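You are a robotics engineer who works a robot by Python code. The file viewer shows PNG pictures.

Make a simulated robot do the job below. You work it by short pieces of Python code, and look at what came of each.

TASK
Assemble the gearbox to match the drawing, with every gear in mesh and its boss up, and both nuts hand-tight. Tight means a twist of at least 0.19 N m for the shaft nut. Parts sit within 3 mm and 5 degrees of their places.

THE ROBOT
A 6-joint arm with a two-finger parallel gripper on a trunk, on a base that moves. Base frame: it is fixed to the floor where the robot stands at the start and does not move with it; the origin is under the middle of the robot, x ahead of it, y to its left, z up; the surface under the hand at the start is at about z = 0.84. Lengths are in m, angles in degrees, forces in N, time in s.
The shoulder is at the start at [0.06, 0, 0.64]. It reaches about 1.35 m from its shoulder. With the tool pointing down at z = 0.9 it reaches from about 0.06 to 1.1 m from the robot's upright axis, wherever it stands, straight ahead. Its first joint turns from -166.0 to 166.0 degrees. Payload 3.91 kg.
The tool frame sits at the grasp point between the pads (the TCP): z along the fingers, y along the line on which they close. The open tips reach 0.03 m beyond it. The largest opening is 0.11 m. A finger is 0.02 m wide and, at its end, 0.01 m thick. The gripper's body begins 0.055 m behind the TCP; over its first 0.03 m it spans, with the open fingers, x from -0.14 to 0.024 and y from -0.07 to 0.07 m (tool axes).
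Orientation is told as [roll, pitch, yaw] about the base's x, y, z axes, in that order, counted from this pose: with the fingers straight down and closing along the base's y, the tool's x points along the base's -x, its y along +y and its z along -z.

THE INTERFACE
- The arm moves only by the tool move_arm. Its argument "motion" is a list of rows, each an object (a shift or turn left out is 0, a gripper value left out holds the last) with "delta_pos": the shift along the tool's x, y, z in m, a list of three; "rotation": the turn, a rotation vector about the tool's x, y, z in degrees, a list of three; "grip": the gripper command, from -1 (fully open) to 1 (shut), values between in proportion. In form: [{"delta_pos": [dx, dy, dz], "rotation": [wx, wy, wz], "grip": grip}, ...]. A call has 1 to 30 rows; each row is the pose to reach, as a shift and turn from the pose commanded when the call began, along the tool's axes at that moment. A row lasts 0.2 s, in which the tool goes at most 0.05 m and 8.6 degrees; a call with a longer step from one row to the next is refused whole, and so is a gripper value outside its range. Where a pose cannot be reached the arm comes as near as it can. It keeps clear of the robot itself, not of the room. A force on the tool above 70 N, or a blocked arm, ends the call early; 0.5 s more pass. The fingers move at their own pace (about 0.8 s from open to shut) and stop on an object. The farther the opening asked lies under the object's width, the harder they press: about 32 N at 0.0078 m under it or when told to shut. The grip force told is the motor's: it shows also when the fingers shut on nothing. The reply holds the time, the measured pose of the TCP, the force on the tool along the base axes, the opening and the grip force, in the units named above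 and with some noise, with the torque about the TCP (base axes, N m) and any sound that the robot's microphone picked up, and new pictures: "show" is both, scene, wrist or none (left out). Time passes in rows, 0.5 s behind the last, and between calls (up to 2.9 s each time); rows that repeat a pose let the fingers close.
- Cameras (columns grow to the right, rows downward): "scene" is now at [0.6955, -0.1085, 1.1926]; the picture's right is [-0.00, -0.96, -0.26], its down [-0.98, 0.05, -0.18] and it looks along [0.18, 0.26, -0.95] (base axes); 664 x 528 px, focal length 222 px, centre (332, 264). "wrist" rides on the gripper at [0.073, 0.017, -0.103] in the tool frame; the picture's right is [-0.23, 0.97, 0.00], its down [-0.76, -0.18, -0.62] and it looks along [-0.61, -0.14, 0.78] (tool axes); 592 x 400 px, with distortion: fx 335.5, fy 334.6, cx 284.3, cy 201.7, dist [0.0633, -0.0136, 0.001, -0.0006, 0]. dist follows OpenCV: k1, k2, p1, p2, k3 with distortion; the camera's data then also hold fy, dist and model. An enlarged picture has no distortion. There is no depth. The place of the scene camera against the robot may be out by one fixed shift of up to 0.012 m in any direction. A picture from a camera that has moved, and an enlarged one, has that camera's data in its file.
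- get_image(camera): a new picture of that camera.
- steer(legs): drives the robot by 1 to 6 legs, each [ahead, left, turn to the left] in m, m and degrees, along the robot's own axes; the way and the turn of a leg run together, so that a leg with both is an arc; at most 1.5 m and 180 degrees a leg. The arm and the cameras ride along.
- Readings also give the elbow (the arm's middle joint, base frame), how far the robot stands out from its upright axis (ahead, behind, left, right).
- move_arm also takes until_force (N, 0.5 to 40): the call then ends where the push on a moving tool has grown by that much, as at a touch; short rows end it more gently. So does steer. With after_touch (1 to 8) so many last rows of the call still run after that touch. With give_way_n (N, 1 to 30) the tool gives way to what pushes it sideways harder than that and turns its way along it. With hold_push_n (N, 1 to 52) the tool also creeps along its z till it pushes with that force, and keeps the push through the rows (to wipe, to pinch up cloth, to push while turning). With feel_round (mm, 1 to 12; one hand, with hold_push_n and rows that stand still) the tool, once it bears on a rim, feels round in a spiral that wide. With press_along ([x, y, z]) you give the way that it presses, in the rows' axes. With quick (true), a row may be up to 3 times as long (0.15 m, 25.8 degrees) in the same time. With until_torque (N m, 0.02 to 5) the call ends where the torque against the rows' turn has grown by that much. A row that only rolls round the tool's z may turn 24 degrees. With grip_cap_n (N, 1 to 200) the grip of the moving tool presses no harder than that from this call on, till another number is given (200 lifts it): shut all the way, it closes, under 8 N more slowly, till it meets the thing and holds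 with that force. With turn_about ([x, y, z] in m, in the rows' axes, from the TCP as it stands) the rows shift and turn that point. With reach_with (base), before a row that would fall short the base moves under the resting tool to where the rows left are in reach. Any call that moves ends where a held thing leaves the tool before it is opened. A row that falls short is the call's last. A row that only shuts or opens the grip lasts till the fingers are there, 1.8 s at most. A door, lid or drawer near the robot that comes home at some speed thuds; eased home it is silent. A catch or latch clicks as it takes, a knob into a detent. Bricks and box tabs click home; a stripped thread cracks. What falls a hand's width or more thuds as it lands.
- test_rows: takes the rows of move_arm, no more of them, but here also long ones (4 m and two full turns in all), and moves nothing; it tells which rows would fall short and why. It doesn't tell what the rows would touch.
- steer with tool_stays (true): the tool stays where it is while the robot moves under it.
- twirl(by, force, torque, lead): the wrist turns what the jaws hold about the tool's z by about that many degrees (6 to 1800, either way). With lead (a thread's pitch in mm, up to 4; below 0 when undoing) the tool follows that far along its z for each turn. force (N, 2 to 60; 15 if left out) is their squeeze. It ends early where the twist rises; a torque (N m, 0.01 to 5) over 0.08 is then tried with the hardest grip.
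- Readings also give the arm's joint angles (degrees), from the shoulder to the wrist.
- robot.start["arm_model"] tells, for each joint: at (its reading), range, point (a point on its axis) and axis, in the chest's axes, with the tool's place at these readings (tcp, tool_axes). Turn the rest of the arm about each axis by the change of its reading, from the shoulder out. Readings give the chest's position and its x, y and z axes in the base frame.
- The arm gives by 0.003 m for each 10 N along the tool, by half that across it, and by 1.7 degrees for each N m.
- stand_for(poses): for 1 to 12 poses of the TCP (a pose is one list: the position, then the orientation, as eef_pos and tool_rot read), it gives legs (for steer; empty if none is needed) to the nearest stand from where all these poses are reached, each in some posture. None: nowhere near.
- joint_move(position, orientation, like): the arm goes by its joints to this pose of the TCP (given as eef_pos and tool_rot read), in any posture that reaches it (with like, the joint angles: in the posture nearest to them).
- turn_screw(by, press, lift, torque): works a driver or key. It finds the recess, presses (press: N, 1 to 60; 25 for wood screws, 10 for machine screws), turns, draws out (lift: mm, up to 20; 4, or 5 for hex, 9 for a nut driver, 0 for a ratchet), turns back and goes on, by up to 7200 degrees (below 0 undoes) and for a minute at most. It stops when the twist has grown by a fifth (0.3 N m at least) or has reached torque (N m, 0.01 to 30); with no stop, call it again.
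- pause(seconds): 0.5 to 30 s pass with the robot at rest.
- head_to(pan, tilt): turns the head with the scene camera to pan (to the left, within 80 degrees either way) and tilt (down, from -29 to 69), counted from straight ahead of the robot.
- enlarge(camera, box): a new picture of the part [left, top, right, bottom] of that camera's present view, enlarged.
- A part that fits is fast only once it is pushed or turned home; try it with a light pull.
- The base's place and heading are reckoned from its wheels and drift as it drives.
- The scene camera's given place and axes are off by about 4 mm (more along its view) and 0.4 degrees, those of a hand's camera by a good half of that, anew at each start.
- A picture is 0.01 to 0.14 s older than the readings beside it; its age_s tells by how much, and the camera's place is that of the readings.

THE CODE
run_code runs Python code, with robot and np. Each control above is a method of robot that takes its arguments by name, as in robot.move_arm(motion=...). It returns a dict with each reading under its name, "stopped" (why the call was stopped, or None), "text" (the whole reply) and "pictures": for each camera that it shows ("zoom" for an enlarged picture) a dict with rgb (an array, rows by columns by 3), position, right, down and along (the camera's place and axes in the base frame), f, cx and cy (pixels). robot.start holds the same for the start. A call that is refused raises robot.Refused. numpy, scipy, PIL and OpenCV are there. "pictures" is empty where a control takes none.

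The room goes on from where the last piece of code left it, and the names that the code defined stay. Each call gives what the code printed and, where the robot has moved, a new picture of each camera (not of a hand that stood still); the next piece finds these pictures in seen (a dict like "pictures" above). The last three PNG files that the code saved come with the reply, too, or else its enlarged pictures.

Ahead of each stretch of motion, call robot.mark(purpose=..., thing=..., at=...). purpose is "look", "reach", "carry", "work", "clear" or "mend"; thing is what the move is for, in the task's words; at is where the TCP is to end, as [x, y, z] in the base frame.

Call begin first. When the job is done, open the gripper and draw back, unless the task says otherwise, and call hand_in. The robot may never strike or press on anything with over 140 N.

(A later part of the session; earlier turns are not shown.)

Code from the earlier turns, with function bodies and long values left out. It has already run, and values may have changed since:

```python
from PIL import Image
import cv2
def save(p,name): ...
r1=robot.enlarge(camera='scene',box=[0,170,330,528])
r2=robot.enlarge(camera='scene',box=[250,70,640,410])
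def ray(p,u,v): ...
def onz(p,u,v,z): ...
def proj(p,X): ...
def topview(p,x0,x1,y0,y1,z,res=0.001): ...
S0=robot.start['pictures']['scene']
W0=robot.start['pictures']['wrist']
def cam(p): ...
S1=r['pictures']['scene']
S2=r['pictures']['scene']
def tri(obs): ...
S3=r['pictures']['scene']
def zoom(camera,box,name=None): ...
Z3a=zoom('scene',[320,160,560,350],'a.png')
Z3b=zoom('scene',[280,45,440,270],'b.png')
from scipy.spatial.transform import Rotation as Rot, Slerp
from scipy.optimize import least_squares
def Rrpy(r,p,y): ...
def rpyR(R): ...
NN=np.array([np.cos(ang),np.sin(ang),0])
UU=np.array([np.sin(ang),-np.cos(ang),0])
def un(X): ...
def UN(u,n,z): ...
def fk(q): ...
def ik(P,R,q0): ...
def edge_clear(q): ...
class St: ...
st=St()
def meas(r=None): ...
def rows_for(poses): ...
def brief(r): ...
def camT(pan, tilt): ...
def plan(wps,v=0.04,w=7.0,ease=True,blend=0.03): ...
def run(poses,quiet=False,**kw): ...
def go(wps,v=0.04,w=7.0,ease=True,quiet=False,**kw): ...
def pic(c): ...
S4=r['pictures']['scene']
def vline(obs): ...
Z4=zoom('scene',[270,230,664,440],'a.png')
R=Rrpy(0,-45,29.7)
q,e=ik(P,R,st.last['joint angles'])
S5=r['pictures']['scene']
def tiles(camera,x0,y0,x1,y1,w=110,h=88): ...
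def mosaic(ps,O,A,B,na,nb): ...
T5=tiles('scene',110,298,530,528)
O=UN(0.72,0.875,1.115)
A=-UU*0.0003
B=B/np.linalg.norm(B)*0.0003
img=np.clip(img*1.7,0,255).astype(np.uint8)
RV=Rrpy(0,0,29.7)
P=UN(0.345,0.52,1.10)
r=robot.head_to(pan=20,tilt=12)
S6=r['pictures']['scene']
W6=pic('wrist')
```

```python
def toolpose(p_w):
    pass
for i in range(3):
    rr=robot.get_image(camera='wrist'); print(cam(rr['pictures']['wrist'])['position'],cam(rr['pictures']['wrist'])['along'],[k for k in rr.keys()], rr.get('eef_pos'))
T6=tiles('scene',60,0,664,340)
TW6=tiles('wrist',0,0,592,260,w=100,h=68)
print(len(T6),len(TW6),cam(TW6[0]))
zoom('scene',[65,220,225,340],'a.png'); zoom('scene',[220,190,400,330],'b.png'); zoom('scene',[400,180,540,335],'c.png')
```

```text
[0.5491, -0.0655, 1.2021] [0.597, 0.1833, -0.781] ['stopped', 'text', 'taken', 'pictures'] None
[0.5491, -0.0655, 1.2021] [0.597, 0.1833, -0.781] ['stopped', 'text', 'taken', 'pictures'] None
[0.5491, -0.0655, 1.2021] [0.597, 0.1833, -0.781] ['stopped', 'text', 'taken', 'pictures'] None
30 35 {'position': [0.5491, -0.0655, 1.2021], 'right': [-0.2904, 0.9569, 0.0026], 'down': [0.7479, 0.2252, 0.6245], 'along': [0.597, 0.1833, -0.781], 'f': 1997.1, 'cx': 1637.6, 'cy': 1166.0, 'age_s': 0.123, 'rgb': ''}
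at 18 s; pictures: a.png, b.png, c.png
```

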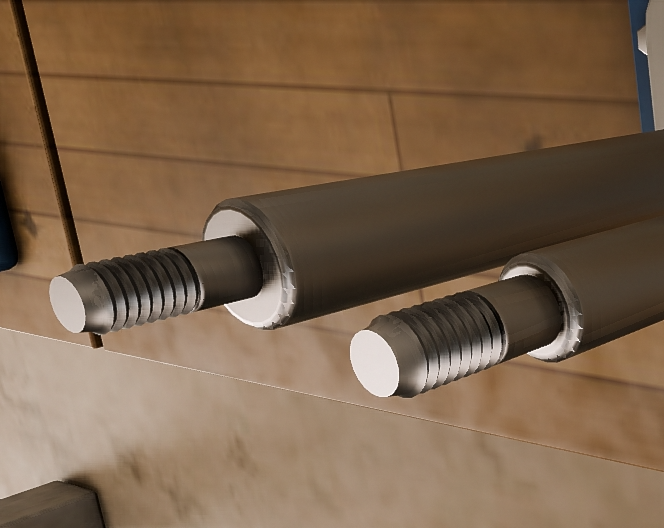

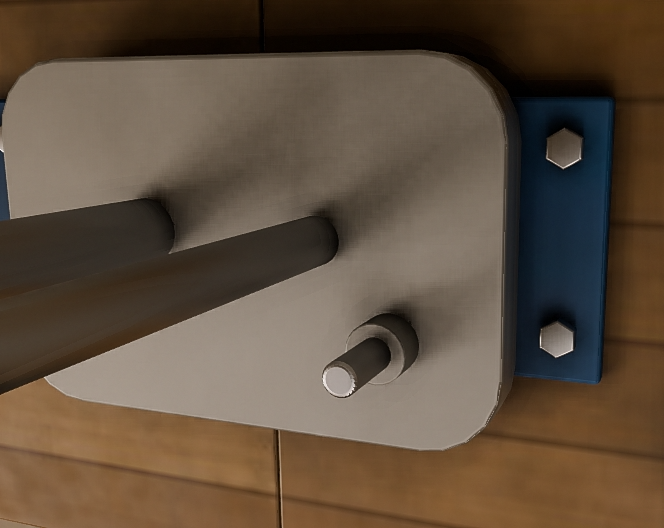

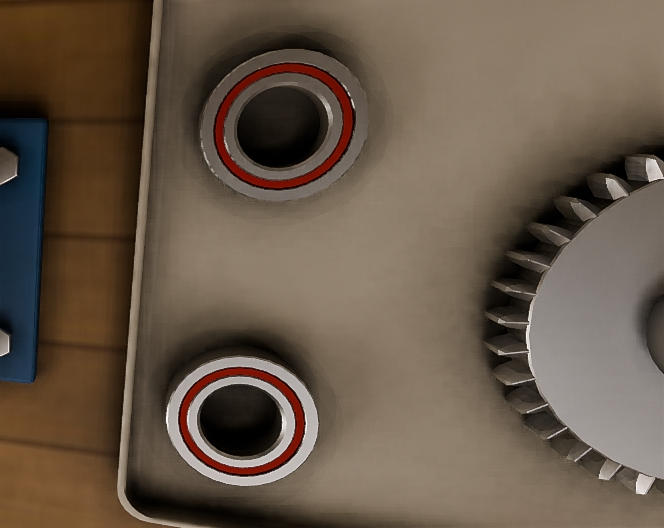

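```python
from scipy import ndimage as ndi
from PIL import ImageDraw
def rect(ps,C,half,res):
    n=int(round(2*half/res))+1
    O=np.array(C,float)-UU*half+NN*half
    if isinstance(ps,dict): ps=[ps]
    return mosaic(ps,O,UU*res,-NN*res,n,n)
def fitc(ps,C,radii,search=0.008,res=0.0002,chan=None,sig=1.5,arc=None):
    """centre of concentric horizontal circles near C; radii=(rmin,rmax)"""
    half=radii[1]+search+0.002; im=rect(ps,C,half,res).astype(float); n=im.shape[0]; c0=(n-1)/2
    if chan=='red': g=np.clip((im[...,0]-1.5*im[...,1])/(im[...,0]+10),0,0.6)*200
    else: g=40*np.log(im.mean(2)+12)
    gx=ndi.gaussian_filter(g,sig,order=(0,1)); gy=ndi.gaussian_filter(g,sig,order=(1,0))
    th=np.linspace(0,2*np.pi,120,endpoint=False) if arc is None else np.radians(np.linspace(arc[0],arc[1],100))
    rs=np.arange(radii[0],radii[1],res)/res; cs,sn=np.cos(th),-np.sin(th)
    def prof(cx,cy):
        X=cx+rs[:,None]*cs; Y=cy+rs[:,None]*sn
        a=ndi.map_coordinates(gx,[Y,X],order=1)*cs+ndi.map_coordinates(gy,[Y,X],order=1)*sn
        return np.sqrt(np.abs(a)).mean(1)
    def sc(cx,cy): return (prof(cx,cy)**6).sum()
    best=(c0,c0); s=search/res
    for step,rng in ((2.5,s),(0.8,3),(0.2,1)):
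        gr=np.arange(-rng,rng+1e-6,step)
        best=max(((best[0]+a,best[1]+b) for a in gr for b in gr),key=lambda c:sc(*c))
    pr=prof(*best); rr=rs[pr.argmax()]*res
    X=np.array(C,float)+UU*(best[0]-c0)*res-NN*(best[1]-c0)*res
    vis=Image.fromarray(np.clip(im*1.4,0,255).astype(np.uint8)); d=ImageDraw.Draw(vis); q=rr/res
    d.ellipse([best[0]-q,best[1]-q,best[0]+q,best[1]+q],outline=(0,255,0)); d.line([best[0]-4,best[1],best[0]+4,best[1]],fill=(0,255,255)); d.line([best[0],best[1]-4,best[0],best[1]+4],fill=(0,255,255))
    return X,rr,vis
def sheet(items,name,cols=6,size=220):
    rows=(len(items)+cols-1)//cols; S=Image.new('RGB',(cols*size,rows*size))
    for i,(t,v) in enumerate(items):
        if not isinstance(v,Image.Image): v=Image.fromarray(v)
        v=v.resize((size,size),Image.LANCZOS); ImageDraw.Draw(v).text((3,3),t,fill=(255,255,0)); S.paste(v,((i%cols)*size,(i//cols)*size))
    S.save(name)
V={'S0':[S0,r1['pictures']['zoom'],r2['pictures']['zoom']],'W0':[W0],'S1':[S1],'S2':[S2],'S3':[S3,Z3a,Z3b],'S4':[S4,Z4],'S6':[S6]+T6,'W6':[W6]+TW6}
F={'B1':(UN(.3487,.511,.858),(0.012,0.021),'red'),'B2':(UN(.3506,.6092,.858),(0.012,0.021),'red'),
'g107':(UN(.4687,.5548,.868),(0.011,0.021),None),'g95':(UN(.65,.6221,.868),(0.011,0.021),None),'g83':(UN(.5358,.7268,.868),(0.011,0.021),None),'g65':(UN(.4034,.7108,.868),(0.011,0.021),None),
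'bolt1':(onz(S6,372,228,.855),(0.005,0.0075),None),'bolt2':(onz(S6,371,281,.855),(0.005,0.0075),None),'stud':(onz(S6,312,292,.90),(0.003,0.006),None)}
OB=[];items=[]
for fn,(C,rad,ch) in F.items():
    for vn,ps in V.items():
        uv=proj(ps[0],C)[0]; H,W=ps[0]['rgb'].shape[:2]
        if not(10<uv[0]<W-10 and 10<uv[1]<H-10): continue
        X,rr,vis=fitc(ps,C,rad,chan=ch)
        OB.append((fn,vn,X)); items.append((f'{len(OB)-1} {fn} {vn} r{rr*1000:.1f}',vis)); print(len(OB)-1,fn,vn,un(X),round(rr*1000,1))
sheet(items,'a.png',cols=8,size=190)
```

```text
0 B1 S0 [0.3478 0.5112 0.858 ] 19.4
1 B1 W0 [0.3462 0.5042 0.858 ] 19.0
2 B1 S2 [0.3474 0.512  0.858 ] 16.6
3 B1 S3 [0.3463 0.5102 0.858 ] 19.4
4 B1 S6 [0.3474 0.509  0.858 ] 16.6
5 B1 W6 [0.3469 0.5058 0.858 ] 16.6
6 B2 S0 [0.35   0.6094 0.858 ] 19.4
7 B2 W0 [0.3484 0.6014 0.858 ] 18.8
8 B2 S1 [0.3521 0.609  0.858 ] 19.2
9 B2 S2 [0.3494 0.6106 0.858 ] 19.4
10 B2 S3 [0.3484 0.6087 0.858 ] 19.4
11 B2 S6 [0.3496 0.6071 0.858 ] 16.6
12 B2 W6 [0.3489 0.6037 0.858 ] 19.2
13 g107 S0 [0.4679 0.5554 0.868 ] 12.4
14 g107 W0 [0.4657 0.5483 0.868 ] 11.6
15 g107 S1 [0.4696 0.5551 0.868 ] 12.2
16 g107 S2 [0.4677 0.5565 0.868 ] 12.4
17 g107 S6 [0.467  0.5532 0.868 ] 12.6
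18 g107 W6 [0.4666 0.5502 0.868 ] 12.6
19 g95 S0 [0.6506 0.6211 0.868 ] 12.4
20 g95 W0 [0.6484 0.6139 0.868 ] 11.8
21 g95 S1 [0.6522 0.6214 0.868 ] 12.0
22 g95 W6 [0.6505 0.6166 0.868 ] 12.6
23 g83 S0 [0.5362 0.7302 0.868 ] 12.4
24 g83 W0 [0.5332 0.7216 0.868 ] 11.8
25 g83 S1 [0.5377 0.7301 0.868 ] 12.0
26 g83 S2 [0.5361 0.732  0.868 ] 12.4
27 g83 W6 [0.5283 0.7231 0.868 ] 17.2
28 g65 S0 [0.3996 0.7143 0.868 ] 12.4
29 g65 W0 [0.3974 0.7057 0.868 ] 11.6
30 g65 S1 [0.4015 0.714  0.868 ] 12.4
31 g65 S2 [0.3992 0.7159 0.868 ] 12.0
32 g65 S4 [0.3985 0.714  0.868 ] 12.4
33 g65 S6 [0.3991 0.7119 0.868 ] 12.6
34 g65 W6 [0.3981 0.7082 0.868 ] 12.6
35 bolt1 S0 [0.2629 0.5949 0.855 ] 6.6
36 bolt1 W0 [0.2614 0.5866 0.855 ] 6.8
37 bolt1 S2 [0.262  0.5963 0.855 ] 6.6
38 bolt1 S3 [0.2607 0.594  0.855 ] 6.2
39 bolt1 S6 [0.2621 0.5932 0.855 ] 6.2
40 bolt1 W6 [0.2618 0.5885 0.855 ] 6.2
41 bolt2 S0 [0.2633 0.5292 0.855 ] 6.4
42 bolt2 S3 [0.2611 0.5281 0.855 ] 6.2
43 bolt2 S6 [0.2622 0.5275 0.855 ] 6.0
44 bolt2 W6 [0.2621 0.5232 0.855 ] 6.2
45 stud S0 [0.1965 0.5258 0.9   ] 5.6
46 stud S3 [0.1975 0.5249 0.9   ] 4.6
47 stud S6 [0.1999 0.5195 0.9   ] 5.6
at 18 s; pictures: a.png
```

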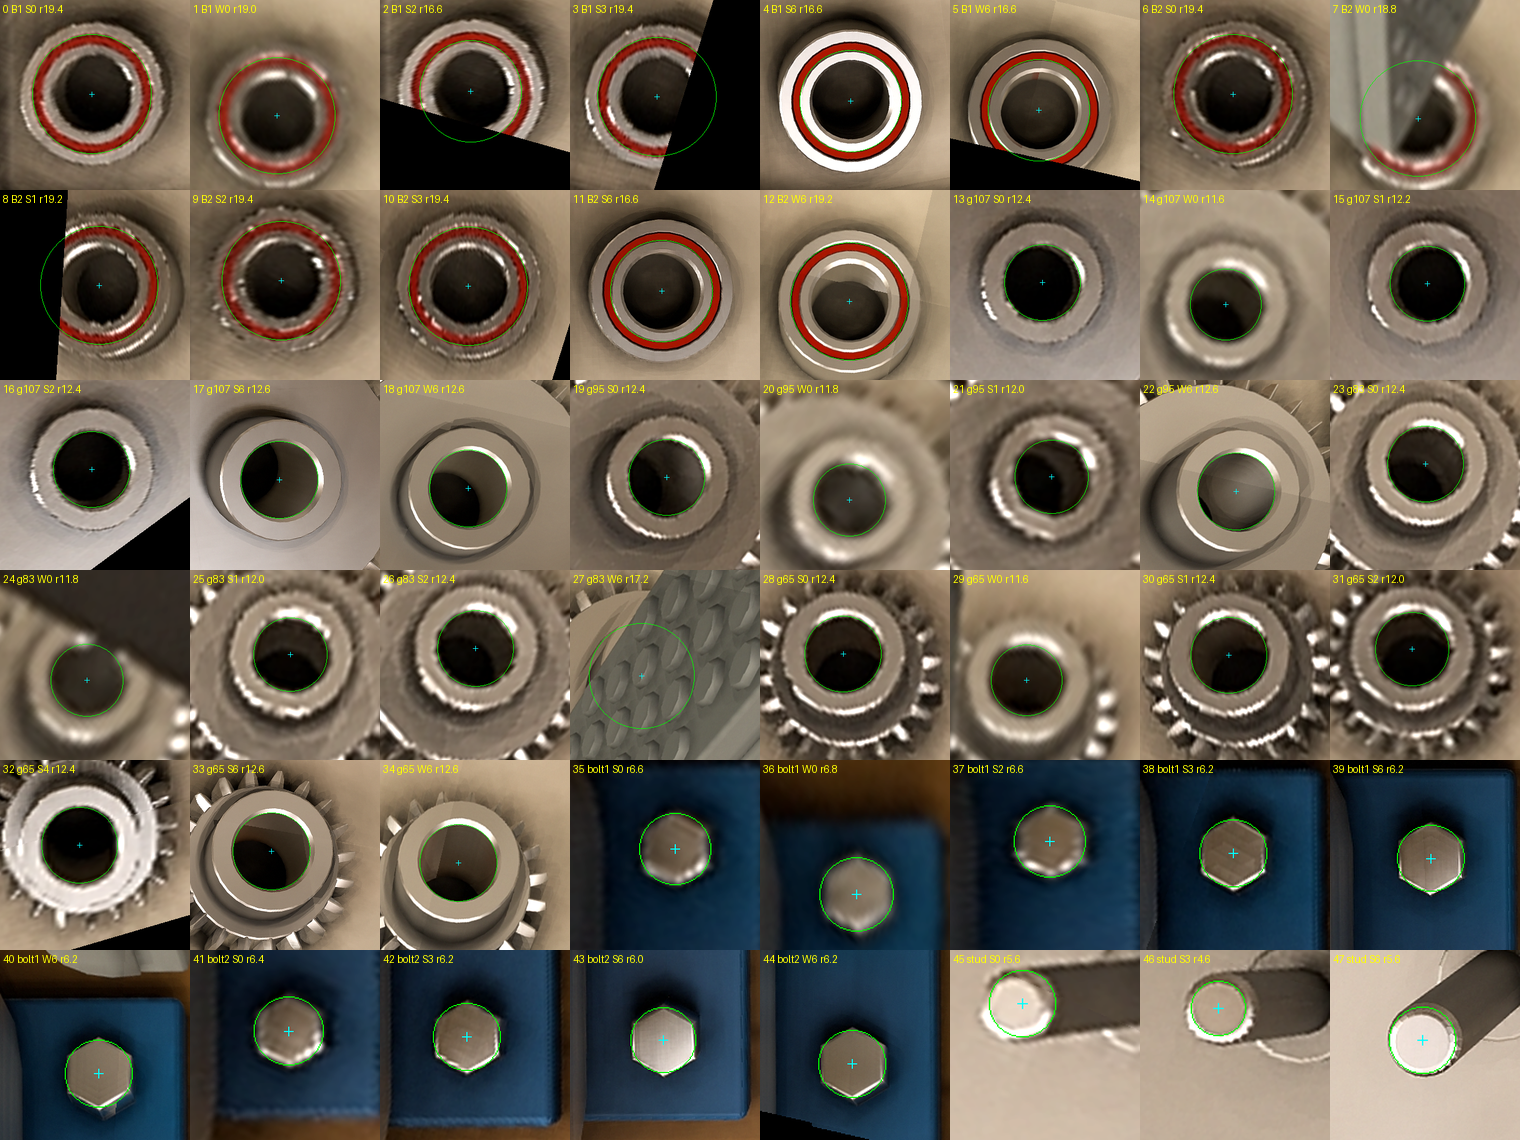

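```python
OBS=[]  # (feature, view, ray in reported camera frame)
def Rc(p): 
    M=np.array([p['right'],p['down'],p['along']],float).T; u,s,vt=np.linalg.svd(M); return u@vt
def addobs(fn,vn,X,sig=1.0):
    p=V[vn][0]; x=Rc(p).T@(np.array(X)-np.array(p['position'])); OBS.append((fn,vn,x[:2]/x[2],sig))
for i,(fn,vn,X) in enumerate(OB):
    if i in (27,24,7,45,47): continue
    addobs(fn,vn,X,1.0 if vn in('S6','W6') else 2.0)
Za=zoom('scene',[65,220,225,340])
items=[]
for fn,o in dict(mtop=[('S0',r1['pictures']['zoom'],38,491),('S3',Z3a,44,353),('S6',Za,67,304)],ctop=[('S0',r1['pictures']['zoom'],128,435),('S3',Z3a,133,315),('S6',Za,374,363)],stud=[('S0',r1['pictures']['zoom'],366,357),('S6',S6,312,293)]).items():
    z=1.06 if fn!='stud' else 0.905
    for vn,p,u,v in o:
        C=onz(p,u,v,z); X,rr,vis=fitc(V[vn],C,(0.0038,0.0052),search=0.0015,res=0.0001); items.append((f'{fn} {vn} {rr*1000:.1f}',vis)); addobs(fn,vn,X,1.0 if vn=='S6' else 2.0); print(fn,vn,un(X))
sheet(items,'a.png',cols=4)
def BA(verbose=True):
    fns=sorted({o[0] for o in OBS}); vns=sorted({o[1] for o in OBS})
    X0=[]
    for fn in fns:
        A=np.zeros((3,3)); b=np.zeros(3)
        for f_,vn,xy,s in OBS:
            if f_!=fn: continue
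            p=V[vn][0]; d=Rc(p)@np.r_[xy,1]; d/=np.linalg.norm(d); M=np.eye(3)-np.outer(d,d); A+=M; b+=M@np.array(p['position'])
        X0.append(np.linalg.solve(A+1e-9*np.eye(3),b))
    nf,nv=len(fns),len(vns)
    pri=np.r_[[.004,.004,.006],[np.radians(.4)]*3,[.006]*3,[.002,.002,.003],[np.radians(.25)]*3]
    vp=np.tile(np.r_[[.0004]*3,[np.radians(.12)]*3],nv)
    RC={vn:Rc(V[vn][0]) for vn in vns}
    def pose(vn,c,d):
        p=V[vn][0]; R=RC[vn]; o=np.array(p['position'])
        if vn[0]=='S': o=o+R@c[:3]+c[6:9]; R=R@Rot.from_rotvec(c[3:6]).as_matrix()
        else: o=o+R@c[9:12]; R=R@Rot.from_rotvec(c[12:15]).as_matrix()
        return o+d[:3],Rot.from_rotvec(d[3:]).as_matrix()@R
    def res(x):
        c=x[:15]*pri; D=(x[15:15+6*nv]*vp).reshape(nv,6); X=x[15+6*nv:].reshape(nf,3)*0.001
        PS={vn:pose(vn,c,D[i]) for i,vn in enumerate(vns)}; out=[]
        for fn,vn,xy,s in OBS:
            o,R=PS[vn]; y=R.T@(X[fns.index(fn)]-o); out.append((y[:2]/y[2]-xy)/(0.0005*s))
        return np.r_[np.concatenate(out),x[:15+6*nv]]
    s=least_squares(res,np.r_[np.zeros(15+6*nv),np.ravel(X0)*1000],loss='soft_l1',f_scale=2.0)
    cov=np.linalg.pinv(s.jac.T@s.jac); sd=np.sqrt(np.diag(cov))
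    c=s.x[:15]*pri; X=s.x[15+6*nv:].reshape(nf,3)*0.001
    st.cal=c; st.FX=dict(zip(fns,X)); st.VD=dict(zip(vns,(s.x[15:15+6*nv]*vp).reshape(nv,6)))
    if verbose:
        print('rms',np.sqrt(np.mean(s.fun[:2*len(OBS)]**2)).round(2))
        k=np.r_[[1000]*3,[57.3]*3,[1000]*6,[57.3]*3]
        print('cal',(c*k).round(2)); print('sd ',(sd[:15]*pri*k).round(2))
        for i,fn in enumerate(fns): print(fn,un(X[i]),sd[15+6*nv+3*i:][:3].round(1))
BA()
```

```text
mtop S0 [0.1242 0.5594 1.06  ]
mtop S3 [0.1154 0.5583 1.06  ]
mtop S6 [0.1186 0.5622 1.06  ]
ctop S0 [0.1922 0.5596 1.06  ]
ctop S3 [0.1809 0.5603 1.06  ]
ctop S6 [0.1865 0.5626 1.06  ]
stud S0 [0.1992 0.5262 0.905 ]
stud S6 [0.2016 0.521  0.905 ]
rms 0.99
cal [ 0.69 -1.57 -1.89 -0.03  0.21  0.01 -6.97  1.5  -1.87  0.29  0.25 -0.16
 -0.02  0.1   0.2 ]
sd  [0.66 0.9  0.87 0.11 0.13 0.09 1.97 1.72 2.56 1.47 1.73 2.36 0.17 0.15
 0.14]
B1 [0.3454 0.5059 0.8588] [1.9 1.7 3. ]
B2 [0.3476 0.6038 0.8583] [2.1 1.7 2.9]
bolt1 [0.2603 0.5896 0.8543] [2.  1.7 3. ]
bolt2 [0.2605 0.524  0.8542] [1.9 1.7 3. ]
ctop [0.1758 0.5559 1.0537] [2.  1.8 2.6]
g107 [0.4651 0.5499 0.8683] [2.2 1.8 2.9]
g65 [0.397  0.7087 0.8675] [2.5 1.7 2.9]
g83 [0.5336 0.7247 0.8682] [2.9 1.8 3.5]
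g95 [0.6483 0.6156 0.8681] [2.9 2.2 3.4]
mtop [0.1044 0.5555 1.0534] [2.1 2.1 2.7]
stud [0.2054 0.5219 0.9158] [1.9 1.7 2.9]
at 18 s; pictures: a.png
```

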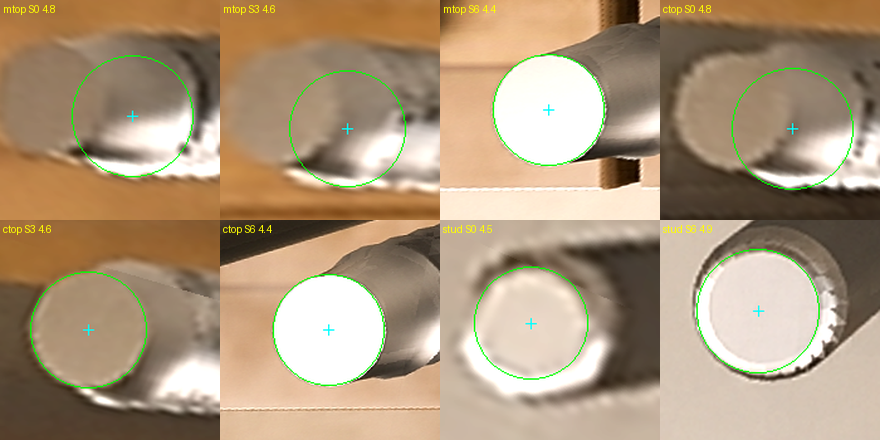

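```python
OBS=[o for o in OBS if (o[0],o[1]) not in (('mtop','S0'),('mtop','S3'),('ctop','S0'),('stud','S0'))]
addobs('mtop','S0',onz(r1['pictures']['zoom'],38,491,1.06),3); addobs('ctop','S0',onz(r1['pictures']['zoom'],128,435,1.06),3); addobs('mtop','S3',onz(Z3a,44,353,1.06),3); addobs('stud','S0',onz(r1['pictures']['zoom'],366,357,.91),3)
BA()
def fix(p,kind,d=None):
    if isinstance(p,list): return [fix(a,kind,d) for a in p]
    c=st.cal; R=Rc(p); o=np.array(p['position'],float)
    if kind[0]=='S': o=o+R@c[:3]+c[6:9]; R=R@Rot.from_rotvec(c[3:6]).as_matrix()
    else: o=o+R@c[9:12]; R=R@Rot.from_rotvec(c[12:15]).as_matrix()
    if d is None: d=st.VD.get(kind)
    if d is not None: o=o+d[:3]; R=Rot.from_rotvec(d[3:]).as_matrix()@R
    q=dict(p); q.update(position=o,right=R[:,0],down=R[:,1],along=R[:,2]); return q
def grid(ps,u0,u1,n0,n1,z,res,step=0.02,gain=1.4):
    img=mosaic(ps,UN(u0,n1,z),UU*res,-NN*res,int((u1-u0)/res),int((n1-n0)/res))
    im=Image.fromarray(np.clip(img*gain,0,255).astype(np.uint8)); d=ImageDraw.Draw(im)
    for u in np.arange(np.ceil(u0/step)*step,u1,step):
        x=(u-u0)/res; d.line([x,0,x,8],fill=(0,255,255)); d.text((x+2,8),f'{u:.2f}',fill=(0,255,255))
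        for n in np.arange(np.ceil(n0/step)*step,n1,step):
            y=(n1-n)/res; d.ellipse([x-1,y-1,x+1,y+1],fill=(0,255,255))
    for n in np.arange(np.ceil(n0/step)*step,n1,step):
        y=(n1-n)/res; d.line([0,y,8,y],fill=(0,255,255)); d.text((10,y-5),f'{n:.2f}',fill=(0,255,255))
    return im
a=grid(fix(V['S6'],'S6'),0.29,0.43,0.45,0.65,0.852,0.0003); b=grid(fix(V['W6'],'W6'),0.29,0.43,0.45,0.65,0.852,0.0003); c=grid(fix(V['S0'],'S0'),0.29,0.43,0.45,0.65,0.852,0.0003)
S=Image.new('RGB',(a.width*3,a.height)); S.paste(a,(0,0)); S.paste(b,(a.width,0)); S.paste(c,(2*a.width,0)); S.save('a.png')
grid(fix(V['S6'],'S6'),-0.28,0.18,0.66,1.03,0.862,0.0004).save('b.png')
ZF=zoom('wrist',[140,90,440,250],'c.png')
```

```text
rms 0.6
cal [ 0.85 -1.03 -2.48 -0.05  0.17  0.01 -6.45  2.11 -2.25  0.33  0.25 -0.27
 -0.02  0.15  0.19]
sd  [0.63 0.87 0.83 0.1  0.13 0.09 1.95 1.7  2.56 1.47 1.73 2.36 0.16 0.15
 0.14]
B1 [0.3451 0.506  0.859 ] [1.9 1.7 2.9]
B2 [0.3473 0.6038 0.8586] [2.1 1.7 2.9]
bolt1 [0.2598 0.5896 0.8543] [2.  1.7 3. ]
bolt2 [0.2601 0.524  0.8543] [1.9 1.7 3. ]
ctop [0.1758 0.5565 1.0544] [2.  1.8 2.6]
g107 [0.4646 0.55   0.8686] [2.1 1.8 2.9]
g65 [0.3966 0.7086 0.8679] [2.4 1.7 2.9]
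g83 [0.533  0.7246 0.8685] [2.8 1.8 3.4]
g95 [0.6475 0.6156 0.8685] [2.8 2.1 3.3]
mtop [0.1041 0.556  1.0541] [2.1 2.1 2.7]
stud [0.2039 0.5212 0.9136] [1.9 1.7 2.9]
at 18 s; pictures: a.png, b.png, c.png
```

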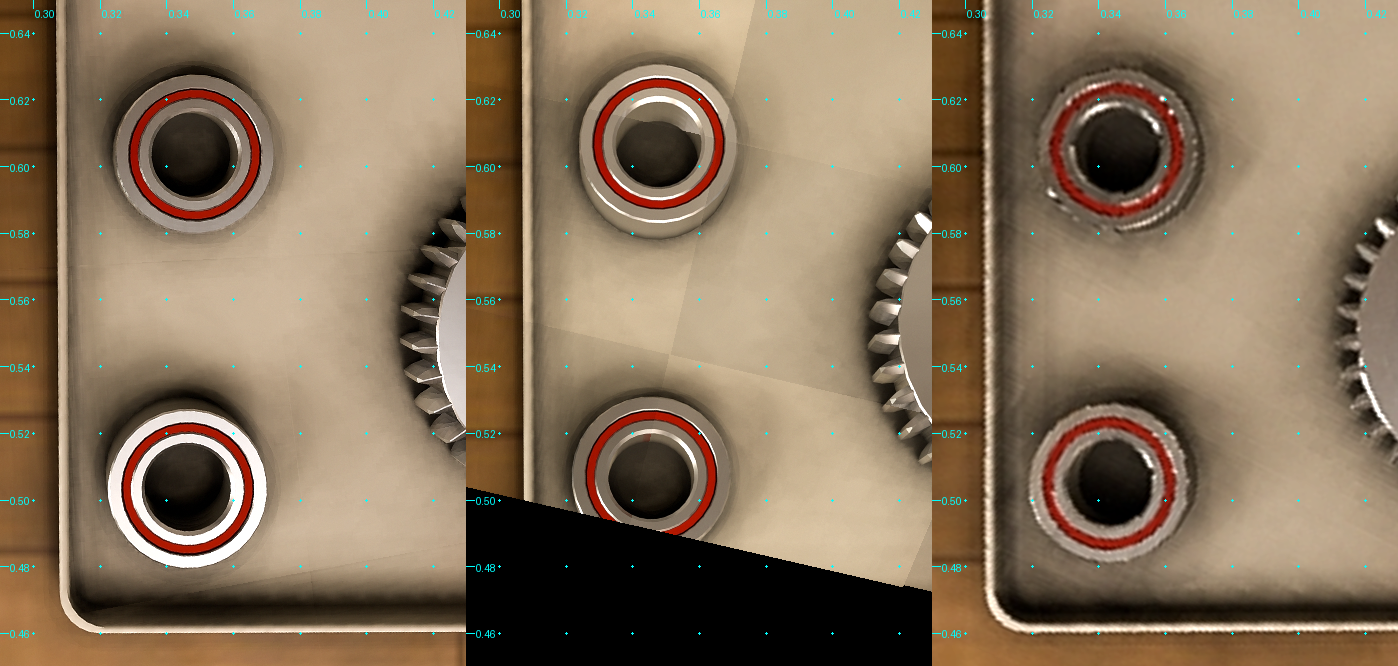

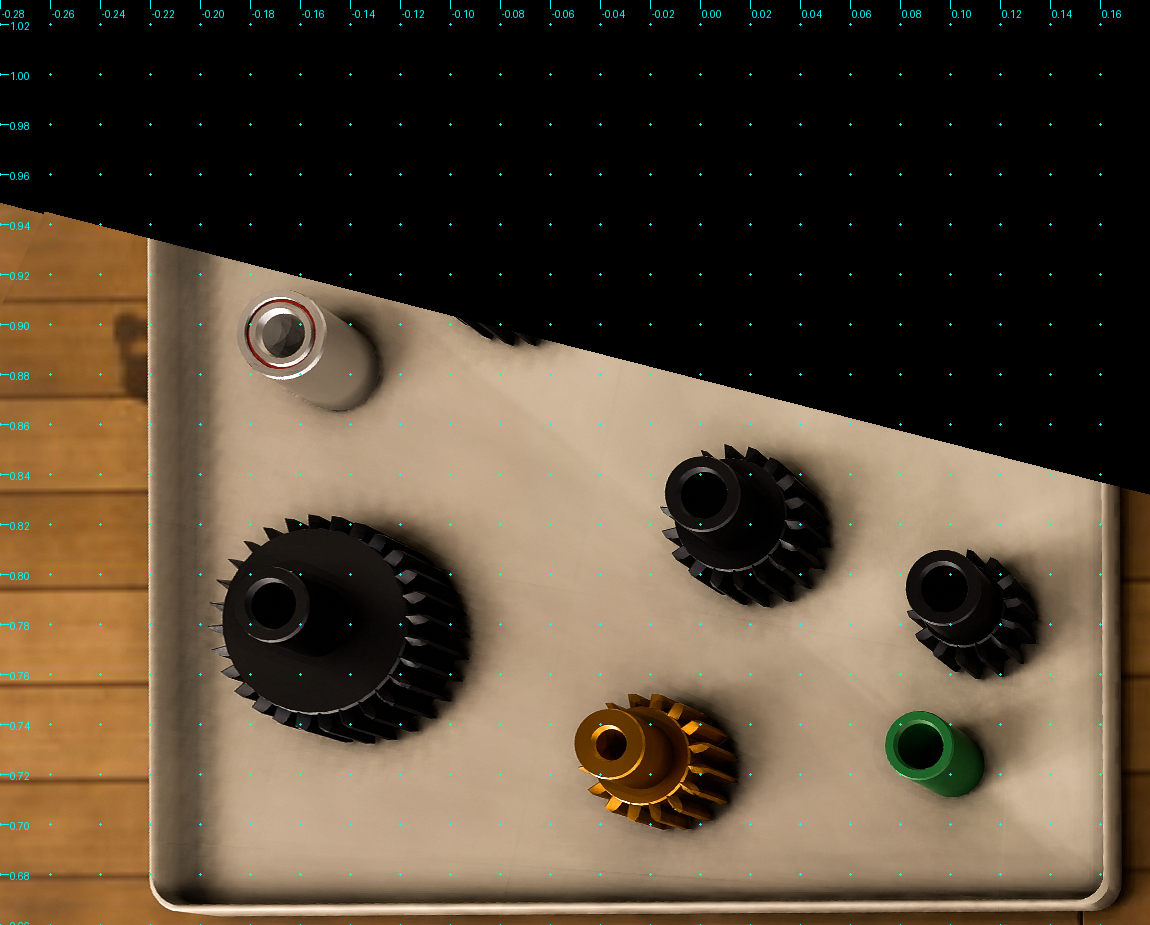

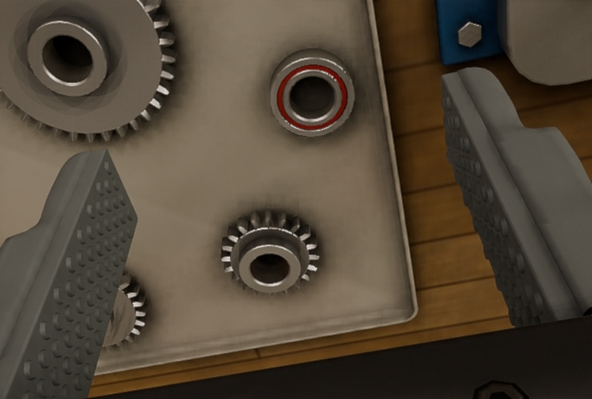

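```python
a=zoom('wrist',[160,130,260,198],'a.png'); b=zoom('wrist',[340,95,440,163],'b.png')
ZFa,ZFb=a,b
Pm,Rm=meas()
print(Rm.T@(np.array(W6['position'])-Pm), Rm.T@Rc(W6))
Pm0,Rm0=meas(robot.start); print(Rm0.T@(np.array(W0['position'])-Pm0), Rm0.T@Rc(W0))
print(st.last['eef_pos'],st.last['tool_rot'],st.P)
```

```text
[ 0.07382246  0.01722203 -0.1015284 ] [[-2.25291764e-01 -7.62755976e-01 -6.06174020e-01]
 [ 9.74291333e-01 -1.76463871e-01 -1.40060343e-01]
 [-1.35949937e-04 -6.22144536e-01  7.82902394e-01]]
[ 0.0726  0.016  -0.1022] [[-0.22617244 -0.76255654 -0.60609699]
 [ 0.97408672 -0.17772501 -0.13988885]
 [-0.00104544 -0.62203003  0.78299269]]
[0.6219, -0.0433, 1.1008] [0.1, -0.2, 29.9] [ 0.62262163 -0.04203936  1.1       ]
at 18 s; pictures: a.png, b.png
```

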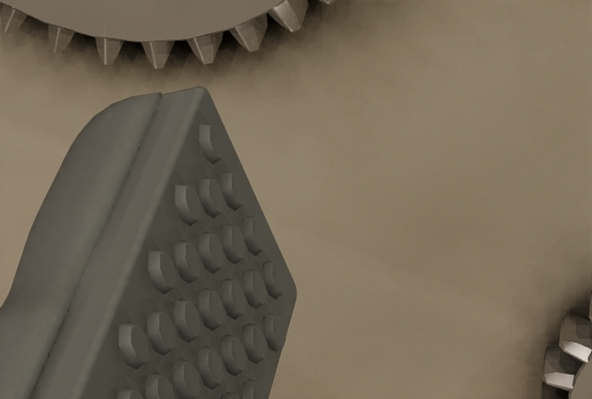

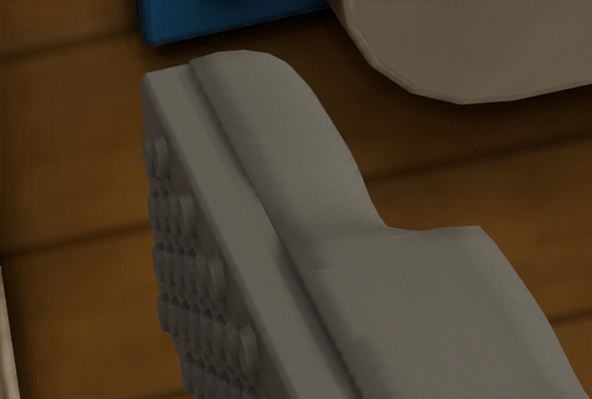

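```python
for i in range(3):
    r=robot.pause(seconds=0.5); st.last=r; w=pic('wrist'); print(r['eef_pos'],r['tool_rot'],r['joint angles'],cam(w)['position'],cam(w)['along'],cam(w)['right'])
CW_R=Rm0.T@Rc(W0); CW_t=np.array([0.073,0.017,-0.103])
def totool(p,W):
    # picture p expressed in the tool frame, W = reported wrist picture of the same moment
    Rt=Rc(W)@CW_R.T; Pt=np.array(W['position'])-Rt@CW_t
    q=dict(p); q.update(position=Rt.T@(np.array(p['position'])-Pt),right=Rt.T@p['right'],down=Rt.T@p['down'],along=Rt.T@p['along']); return q
a=totool(fix(ZFa,'W'),W6); b=totool(fix(ZFb,'W'),W6)
def ony(p,u,v,y):
    d=ray(p,u,v); o=np.array(p['position']); return o+d*(y-o[1])/d[1]
print('near L',onz(a,204,85,0.03),'far L',onz(a,298,292,0.03),'near R',onz(b,142,73,0.03))
```

```text
[0.6219, -0.0433, 1.1008] [0.1, -0.2, 29.9] [4.4, -2.9, 0.0, 90.1, 0.1, 92.6, -34.3] [0.5491, -0.0655, 1.2021] [0.597, 0.1833, -0.781] [-0.2904, 0.9569, 0.0026]
[0.6219, -0.0433, 1.1008] [0.1, -0.2, 29.9] [4.4, -2.9, 0.0, 90.1, 0.1, 92.6, -34.3] [0.5491, -0.0655, 1.2021] [0.597, 0.1833, -0.781] [-0.2904, 0.9569, 0.0026]
[0.622, -0.0433, 1.1008] [0.1, -0.2, 29.9] [4.4, -2.9, 0.0, 90.1, 0.1, 92.6, -34.3] [0.5491, -0.0655, 1.2021] [0.597, 0.1833, -0.781] [-0.2904, 0.9569, 0.0026]
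near L [ 0.01048446 -0.03752621  0.03      ] far L [-0.00919321 -0.03744799  0.03      ] near R [0.01051737 0.03694318 0.03      ]
at 20 s; pictures: scene, wrist
```

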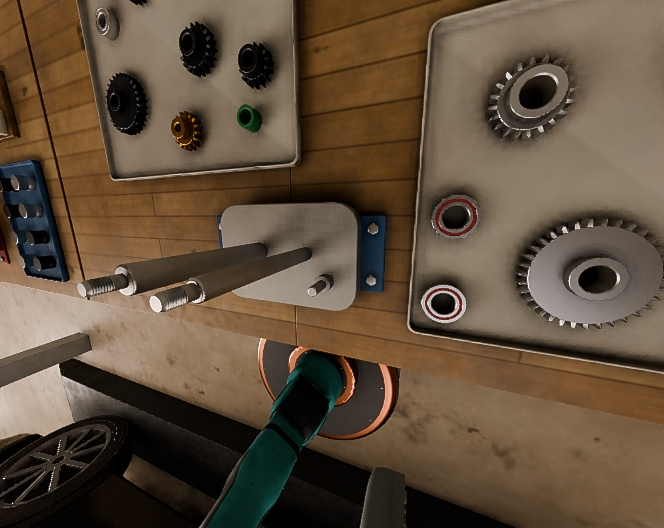

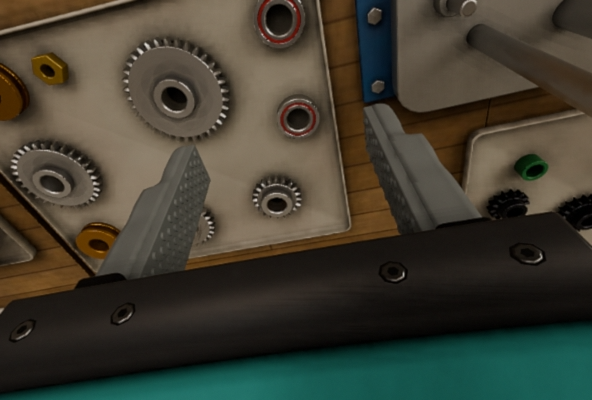

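```python
GC=np.array([0.0006,-0.0003,0.0])   # grasp centre in the camera-derived tool frame
def truepose(W):
    Rt=Rc(W)@CW_R.T; return np.array(W['position'])-Rt@CW_t+Rt@GC,Rt
def gw(w): return float(np.clip(1-2*w/0.11,-1,1))
def RY(y): return Rrpy(0,0,y)
def sync(verbose=True):
    """re-label the commanded pose with the camera-derived one (free air only)"""
    W=pic('wrist'); Pt,Rt=truepose(W); Pm,Rm=meas()
    if verbose: print('true',un(Pt),rpyR(Rt).round(2),'| true-cmd',(un(Pt-st.P)*1000).round(1),(rpyR(Rt)-rpyR(st.R)).round(2),'| true-meas',(un(Pt-Pm)*1000).round(1))
    st.P,st.R=Pt,Rt; st.W=W; return W
sync()
B1=st.FX['B1']
r=robot.head_to(pan=0,tilt=22)
r=go([(UN(*un(B1)[:2],0.97),RY(-25.3),gw(0.055)),(UN(*un(B1)[:2],0.905),RY(-25.3),gw(0.055),0.025)])
W=sync()
def near(camera,C,rad):
    p=pic(camera); q=fix(p,'S' if camera=='scene' else 'W',np.zeros(6))
    th=np.linspace(0,2*np.pi,24); pts=np.array(C)+rad*np.c_[np.cos(th),np.sin(th),0*th]
    uv=proj(q,pts); H,Wd=p['rgb'].shape[:2]
    x0,y0=np.clip(uv.min(0)-4,0,[Wd-20,H-20]); x1,y1=np.clip(uv.max(0)+4,20,[Wd,H])
    return [p,zoom(camera,[x0,y0,x1,y1])]
def fx(ps,camera): return fix(ps,'S' if camera=='scene' else 'W',np.zeros(6))
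items=[]
for cam_,vn in (('wrist','W7'),('scene','S7')):
    V[vn]=near(cam_,B1,0.03); X,rr,vis=fitc(fx(V[vn],cam_),B1,(0.015,0.021),search=0.003,chan='red'); items.append((vn,vis)); print(vn,un(X),rr)
sheet(items,'a.png',cols=2,size=350)
```

```text
true [0.3458 0.5173 1.0993] [ 0.05 -0.2  29.95] | true-cmd [ 0.8 -2.7 -0.7] [ 0.05 -0.2   0.25] | true-meas [ 0.1 -1.5 -1.5]
t 23.8 pos [0.6104, -0.0477, 0.9056] rot [-0.4, 0.2, -25.7] F [-0.6, -0.9, 0.4] T [-0.02, -0.02, 0.01] w 0.0554 ff 0.0 stopped: None
    joints allow a turn about the tool's z of: [150.0, -190.0]
true [0.3434 0.5059 0.9047] [ -0.4    0.23 -25.67] | true-cmd [-1.7 -0.1 -0.3] [-0.4   0.23 -0.37] | true-meas [-0.5 -0.7 -0.9]
W7 [0.3419 0.5082 0.859 ] 0.016400000000000005
S7 [0.3467 0.5064 0.859 ] 0.016200000000000003
at 24 s; pictures: scene, wrist, a.png
```

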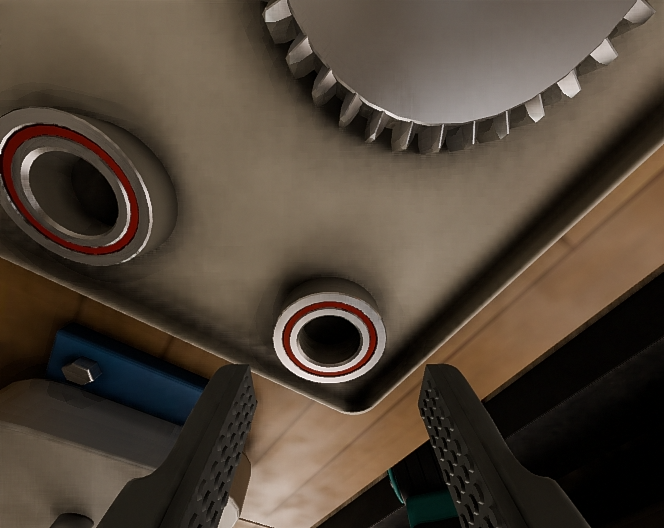

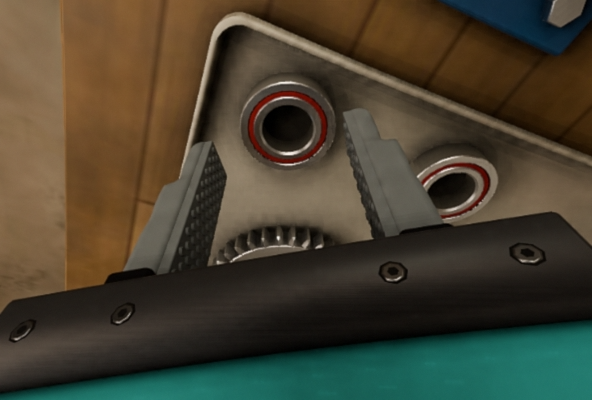

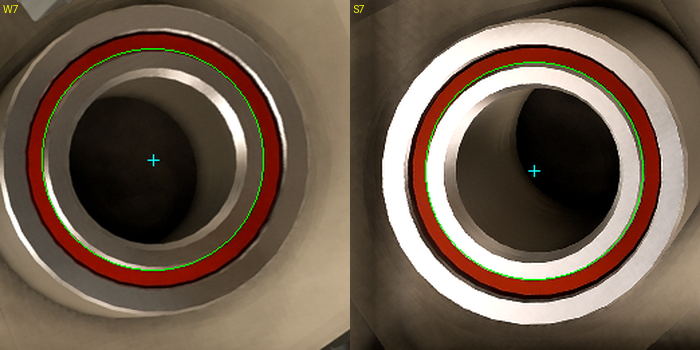

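```python
items=[]
def obs(fn,vn,camera,rad,chan=None,search=0.005,sig=1.0,C=None,add=True):
    C=st.FX[fn] if C is None else C
    ps=near(camera,C,rad[1]+search+0.003)
    if vn not in V: V[vn]=ps
    X,rr,vis=fitc(fx(ps,camera),C,rad,search=search,chan=chan,res=0.0002 if rad[1]>0.01 else 0.0001); items.append((fn+' '+vn+f' {rr*1000:.1f}',vis)); print(fn,vn,un(X),round(rr*1000,1))
    if add:
        q=fx(ps[0],camera); x=Rc(q).T@(X-q['position']); OBS.append((fn,vn,x[:2]/x[2],sig))
    return X
for camera,vn in (('wrist','W7'),('scene','S7')):
    obs('B1',vn,camera,(0.015,0.021),'red',search=0.006); obs('B2',vn,camera,(0.015,0.021),'red',search=0.006)
obs('bolt2','S7','scene',(0.005,0.0075),sig=2)
sheet(items,'a.png',cols=5,size=280)
BA()
for k,v in st.VD.items(): print(k,(v*np.r_[[1000]*3,[57.3]*3]).round(2))
```

```text
B1 W7 [0.3419 0.5082 0.859 ] 16.4
B2 W7 [0.3442 0.6055 0.8586] 16.6
B1 S7 [0.3467 0.5064 0.859 ] 16.2
B2 S7 [0.3486 0.6022 0.8586] 16.4
bolt2 S7 [0.2631 0.5197 0.8543] 5.4
rms 2.99
cal [ 1.1  -0.48 -2.25 -0.02  0.09 -0.02 -2.68  3.58 -2.92  0.43  1.94  2.46
 -0.03  0.26  0.16]
sd  [0.49 0.71 0.66 0.09 0.1  0.08 1.12 1.07 2.69 0.93 1.75 2.21 0.15 0.14
 0.12]
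B1 [0.3454 0.5096 0.8569] [1.  1.  2.7]
B2 [0.3475 0.6077 0.8564] [1.  1.  2.7]
bolt1 [0.2598 0.5934 0.8522] [1.  1.  2.8]
bolt2 [0.2604 0.5271 0.8533] [1.  1.  2.7]
ctop [0.1763 0.5598 1.0536] [1.2 1.2 2.7]
g107 [0.4653 0.5538 0.8664] [1.  1.  2.7]
g65 [0.3969 0.7129 0.8659] [1.1 1.  2.8]
g83 [0.5337 0.7291 0.8663] [1.5 1.1 3.4]
g95 [0.6488 0.62   0.8661] [1.3 1.2 3. ]
mtop [0.1049 0.5593 1.0535] [1.4 1.6 2.8]
stud [0.204  0.5246 0.9123] [1.1 1.1 2.9]
S0 [ 0.32 -0.31  0.54  0.06  0.06  0.02]
S1 [ 0.02 -0.02 -0.02 -0.    0.01  0.01]
S2 [-0.01  0.04 -0.34 -0.02 -0.01  0.02]
S3 [ 0.12 -0.23  0.04 -0.01 -0.03 -0.01]
S4 [ 0.04 -0.03 -0.01 -0.02 -0.03  0.01]
S6 [-0.39  0.29 -0.29 -0.09 -0.1   0.12]
S7 [-0.13  0.26  0.11  0.03 -0.06 -0.33]
W0 [ 0.    0.24  0.07  0.13 -0.03  0.04]
W6 [ 0.02 -0.04 -0.05  0.01  0.01 -0.05]
W7 [-0.01 -0.21 -0.01 -0.07  0.03  0.02]
at 24 s; pictures: a.png
```

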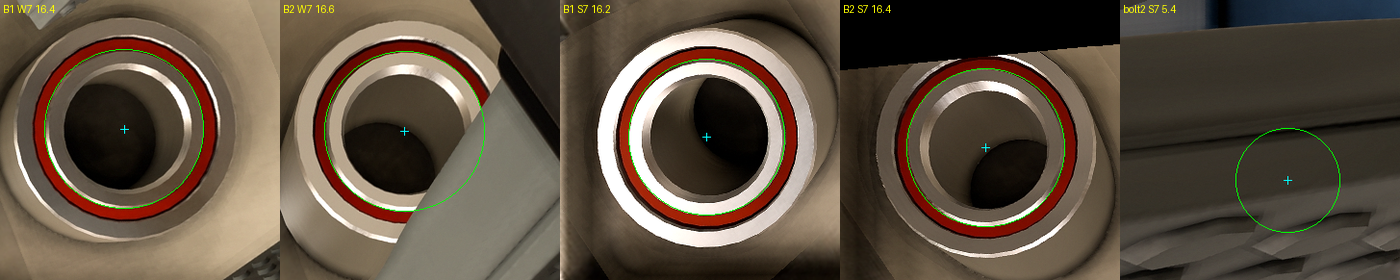

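```python
OBS=[o for o in OBS if (o[0],o[1])!=('bolt2','S7')]
BA()
ZGa=zoom('wrist',[160,125,260,193],'a.png'); ZGb=zoom('wrist',[310,95,410,163],'b.png'); W7=V['W7'][0]
ZGs=zoom('scene',[190,340,490,528],'c.png')
```

```text
rms 0.6
cal [ 0.98 -0.93 -2.26 -0.05  0.16 -0.02 -2.71  3.56 -2.93  0.13  1.8   2.23
 -0.05  0.25  0.2 ]
sd  [0.49 0.72 0.66 0.09 0.1  0.08 1.11 1.07 2.65 0.92 1.72 2.18 0.15 0.14
 0.12]
B1 [0.3456 0.5094 0.8564] [1.  1.  2.7]
B2 [0.3477 0.6077 0.8563] [1.  1.  2.7]
bolt1 [0.2599 0.5935 0.8518] [1.  1.  2.7]
bolt2 [0.2602 0.5275 0.8517] [1.  1.  2.7]
ctop [0.1759 0.5601 1.0531] [1.2 1.2 2.7]
g107 [0.4656 0.5537 0.8662] [1.  1.  2.7]
g65 [0.3972 0.7129 0.8658] [1.1 1.  2.7]
g83 [0.5341 0.729  0.8663] [1.5 1.1 3.3]
g95 [0.6495 0.6199 0.8656] [1.3 1.2 3. ]
mtop [0.1041 0.5597 1.0529] [1.4 1.6 2.8]
stud [0.2038 0.5247 0.9115] [1.1 1.1 2.8]
at 24 s; pictures: a.png, b.png, c.png
```

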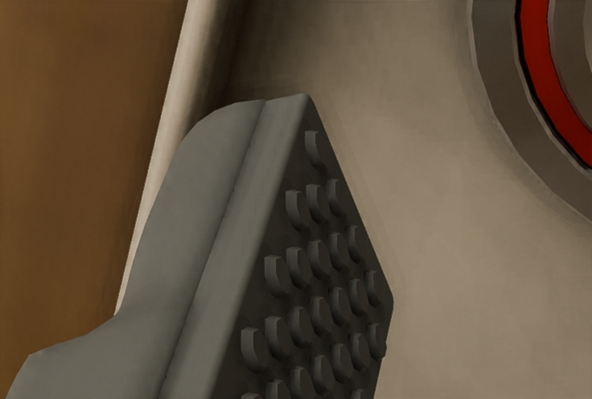

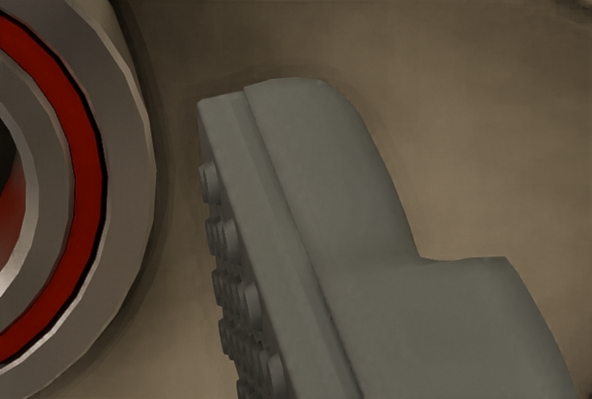

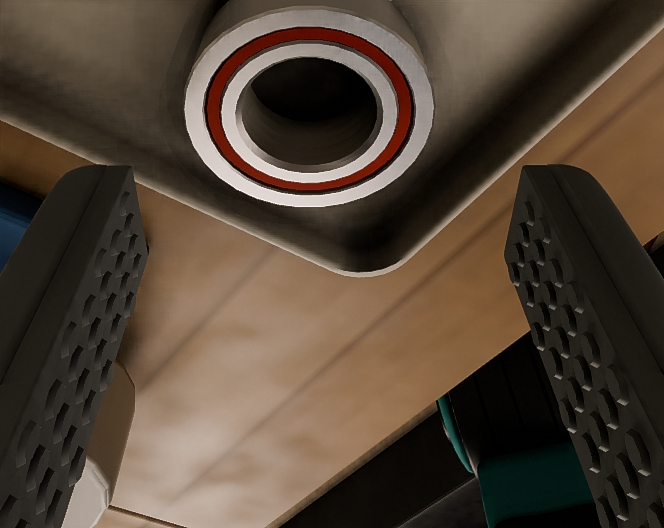

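```python
def tl(p,camera,W): return totool(fx(p,camera),W)
a6,b6=tl(ZFa,'wrist',W6),tl(ZFb,'wrist',W6); a7,b7=tl(ZGa,'wrist',W7),tl(ZGb,'wrist',W7); s7=tl(ZGs,'scene',W7); w0=tl(W0,'wrist',W0)
for z in (0.028,0.030,0.032):
    print(z,'w72',(onz(a6,204,85,z)*1000).round(1),(onz(a6,298,292,z)*1000).round(1),(onz(b6,142,73,z)*1000).round(1),'w55.4',(onz(a7,308,92,z)*1000).round(1),(onz(a7,394,300,z)*1000).round(1),(onz(b7,196,99,z)*1000).round(1))
    print('   w110',(onz(w0,153,153,z)*1000).round(1),(onz(w0,412,96,z)*1000).round(1),' scene',(onz(s7,133,165,z)*1000).round(1),(onz(s7,149,255,z)*1000).round(1),(onz(s7,523,164,z)*1000).round(1),(onz(s7,504,254,z)*1000).round(1))
print(tri([(a7,308,92),(s7,504,254)]),tri([(a7,394,300),(s7,523,164)]),tri([(b7,196,99),(s7,149,255)]))
print(s7['position'],a7['position'])
```

```text
0.028 w72 [  9.1 -36.9  28. ] [-10.2 -36.8  28. ] [ 9.1 35.9 28. ] w55.4 [  9.1 -28.7  28. ] [-10.  -28.6  28. ] [ 9.2 27.7 28. ]
   w110 [  9.1 -56.   28. ] [ 9.3 54.9 28. ]  scene [-12.8  26.   28. ] [ 5.5 26.  28. ] [-12.9 -28.8  28. ] [  5.5 -28.8  28. ]
0.03 w72 [  8.1 -37.7  30. ] [-11.4 -37.6  30. ] [ 8.2 36.2 30. ] w55.4 [  8.1 -29.4  30. ] [-11.2 -29.3  30. ] [ 8.2 27.9 30. ]
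   w110 [  8.1 -57.2  30. ] [ 8.4 55.5 30. ]  scene [-10.7  26.9  30. ] [ 8.3 27.  30. ] [-10.8 -29.9  30. ] [  8.2 -29.9  30. ]
0.032 w72 [  7.2 -38.5  32. ] [-12.6 -38.4  32. ] [ 7.3 36.5 32. ] w55.4 [  7.2 -30.1  32. ] [-12.4 -30.   32. ] [ 7.3 28.  32. ]
   w110 [  7.2 -58.3  32. ] [ 7.5 56.1 32. ]  scene [-8.6 27.9 32. ] [11.1 27.9 32. ] [ -8.7 -31.   32. ] [ 11.  -31.1  32. ]
(array([ 0.00807098, -0.02962346,  0.02994921]), array([3.4, 1.8])) (array([-0.01115034, -0.02947725,  0.02975413]), array([3.3, 2. ])) (array([0.00836249, 0.02743567, 0.03002104]), array([6.1, 2.8]))
[-0.06762201  0.00083209 -0.024359  ] [ 0.07025257  0.01649563 -0.10237454]
at 24 s; pictures: none, as the robot has not moved
```

```python
GC=np.array([-0.0015,-0.0009,0.0])
sync()
B1=st.FX['B1']; P=B1.copy(); P[2]=0.8775
r=go([(P,RY(-25.3),gw(0.055))],v=0.012,until_force=8)
if not r['stopped']:
    r=run([(P,RY(-25.3),1.0)])
    M=st.FX['mtop']; C=st.FX['ctop']
    robot.mark(purpose='carry',thing='ball bearing (large, lower)',at=[M[0],M[1],1.003])
    if 0.04<r['width']<0.05:
        r=go([(P+[0,0,0.03],RY(-25.3),1,0.025),(UN(0.31,0.52,1.08),RY(-5),1),(UN(0.24,0.545,1.135),RY(15),1),(np.r_[M[:2],1.135],RY(29.7),1)])
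        W=sync()
```

```text
true [0.3455 0.5066 0.9047] [ -0.4    0.23 -25.67] | true-cmd [ 2.1  0.7 -0. ] [0. 0. 0.] | true-meas [ 1.6  0.  -0.9]
t 25.4 pos [0.6128, -0.0473, 0.8789] rot [0.2, -0.3, -25.1] F [0.3, -0.3, 0.8] T [0.01, 0.02, 0.0] w 0.0554 ff 0.1 stopped: None
    joints allow a turn about the tool's z of: [150.0, -190.0]
t 26.3 pos [0.6139, -0.047, 0.8781] rot [0.2, -0.3, -25.1] F [-0.6, -0.2, 1.4] T [0.01, -0.02, -0.02] w 0.0457 ff 32.4 stopped: None
    mean force: [-0.43, -0.25, 0.7] | joints allow a turn about the tool's z of: [150.0, -190.0]
t 29.6 pos [0.5359, 0.1881, 1.1354] rot [-0.1, 0.0, 29.9] F [-0.2, -0.6, -1.7] T [0.04, 0.02, -0.01] w 0.0457 ff 31.6 stopped: None
    joints allow a turn about the tool's z of: [180.0, -160.0]
true [0.1032 0.5585 1.1367] [ 1.000e-02 -1.400e-01  2.992e+01] | true-cmd [-1.  -1.2  1.7] [ 0.01 -0.14  0.22] | true-meas [ 1.  -0.2  1.3]
at 30 s; pictures: scene, wrist
```

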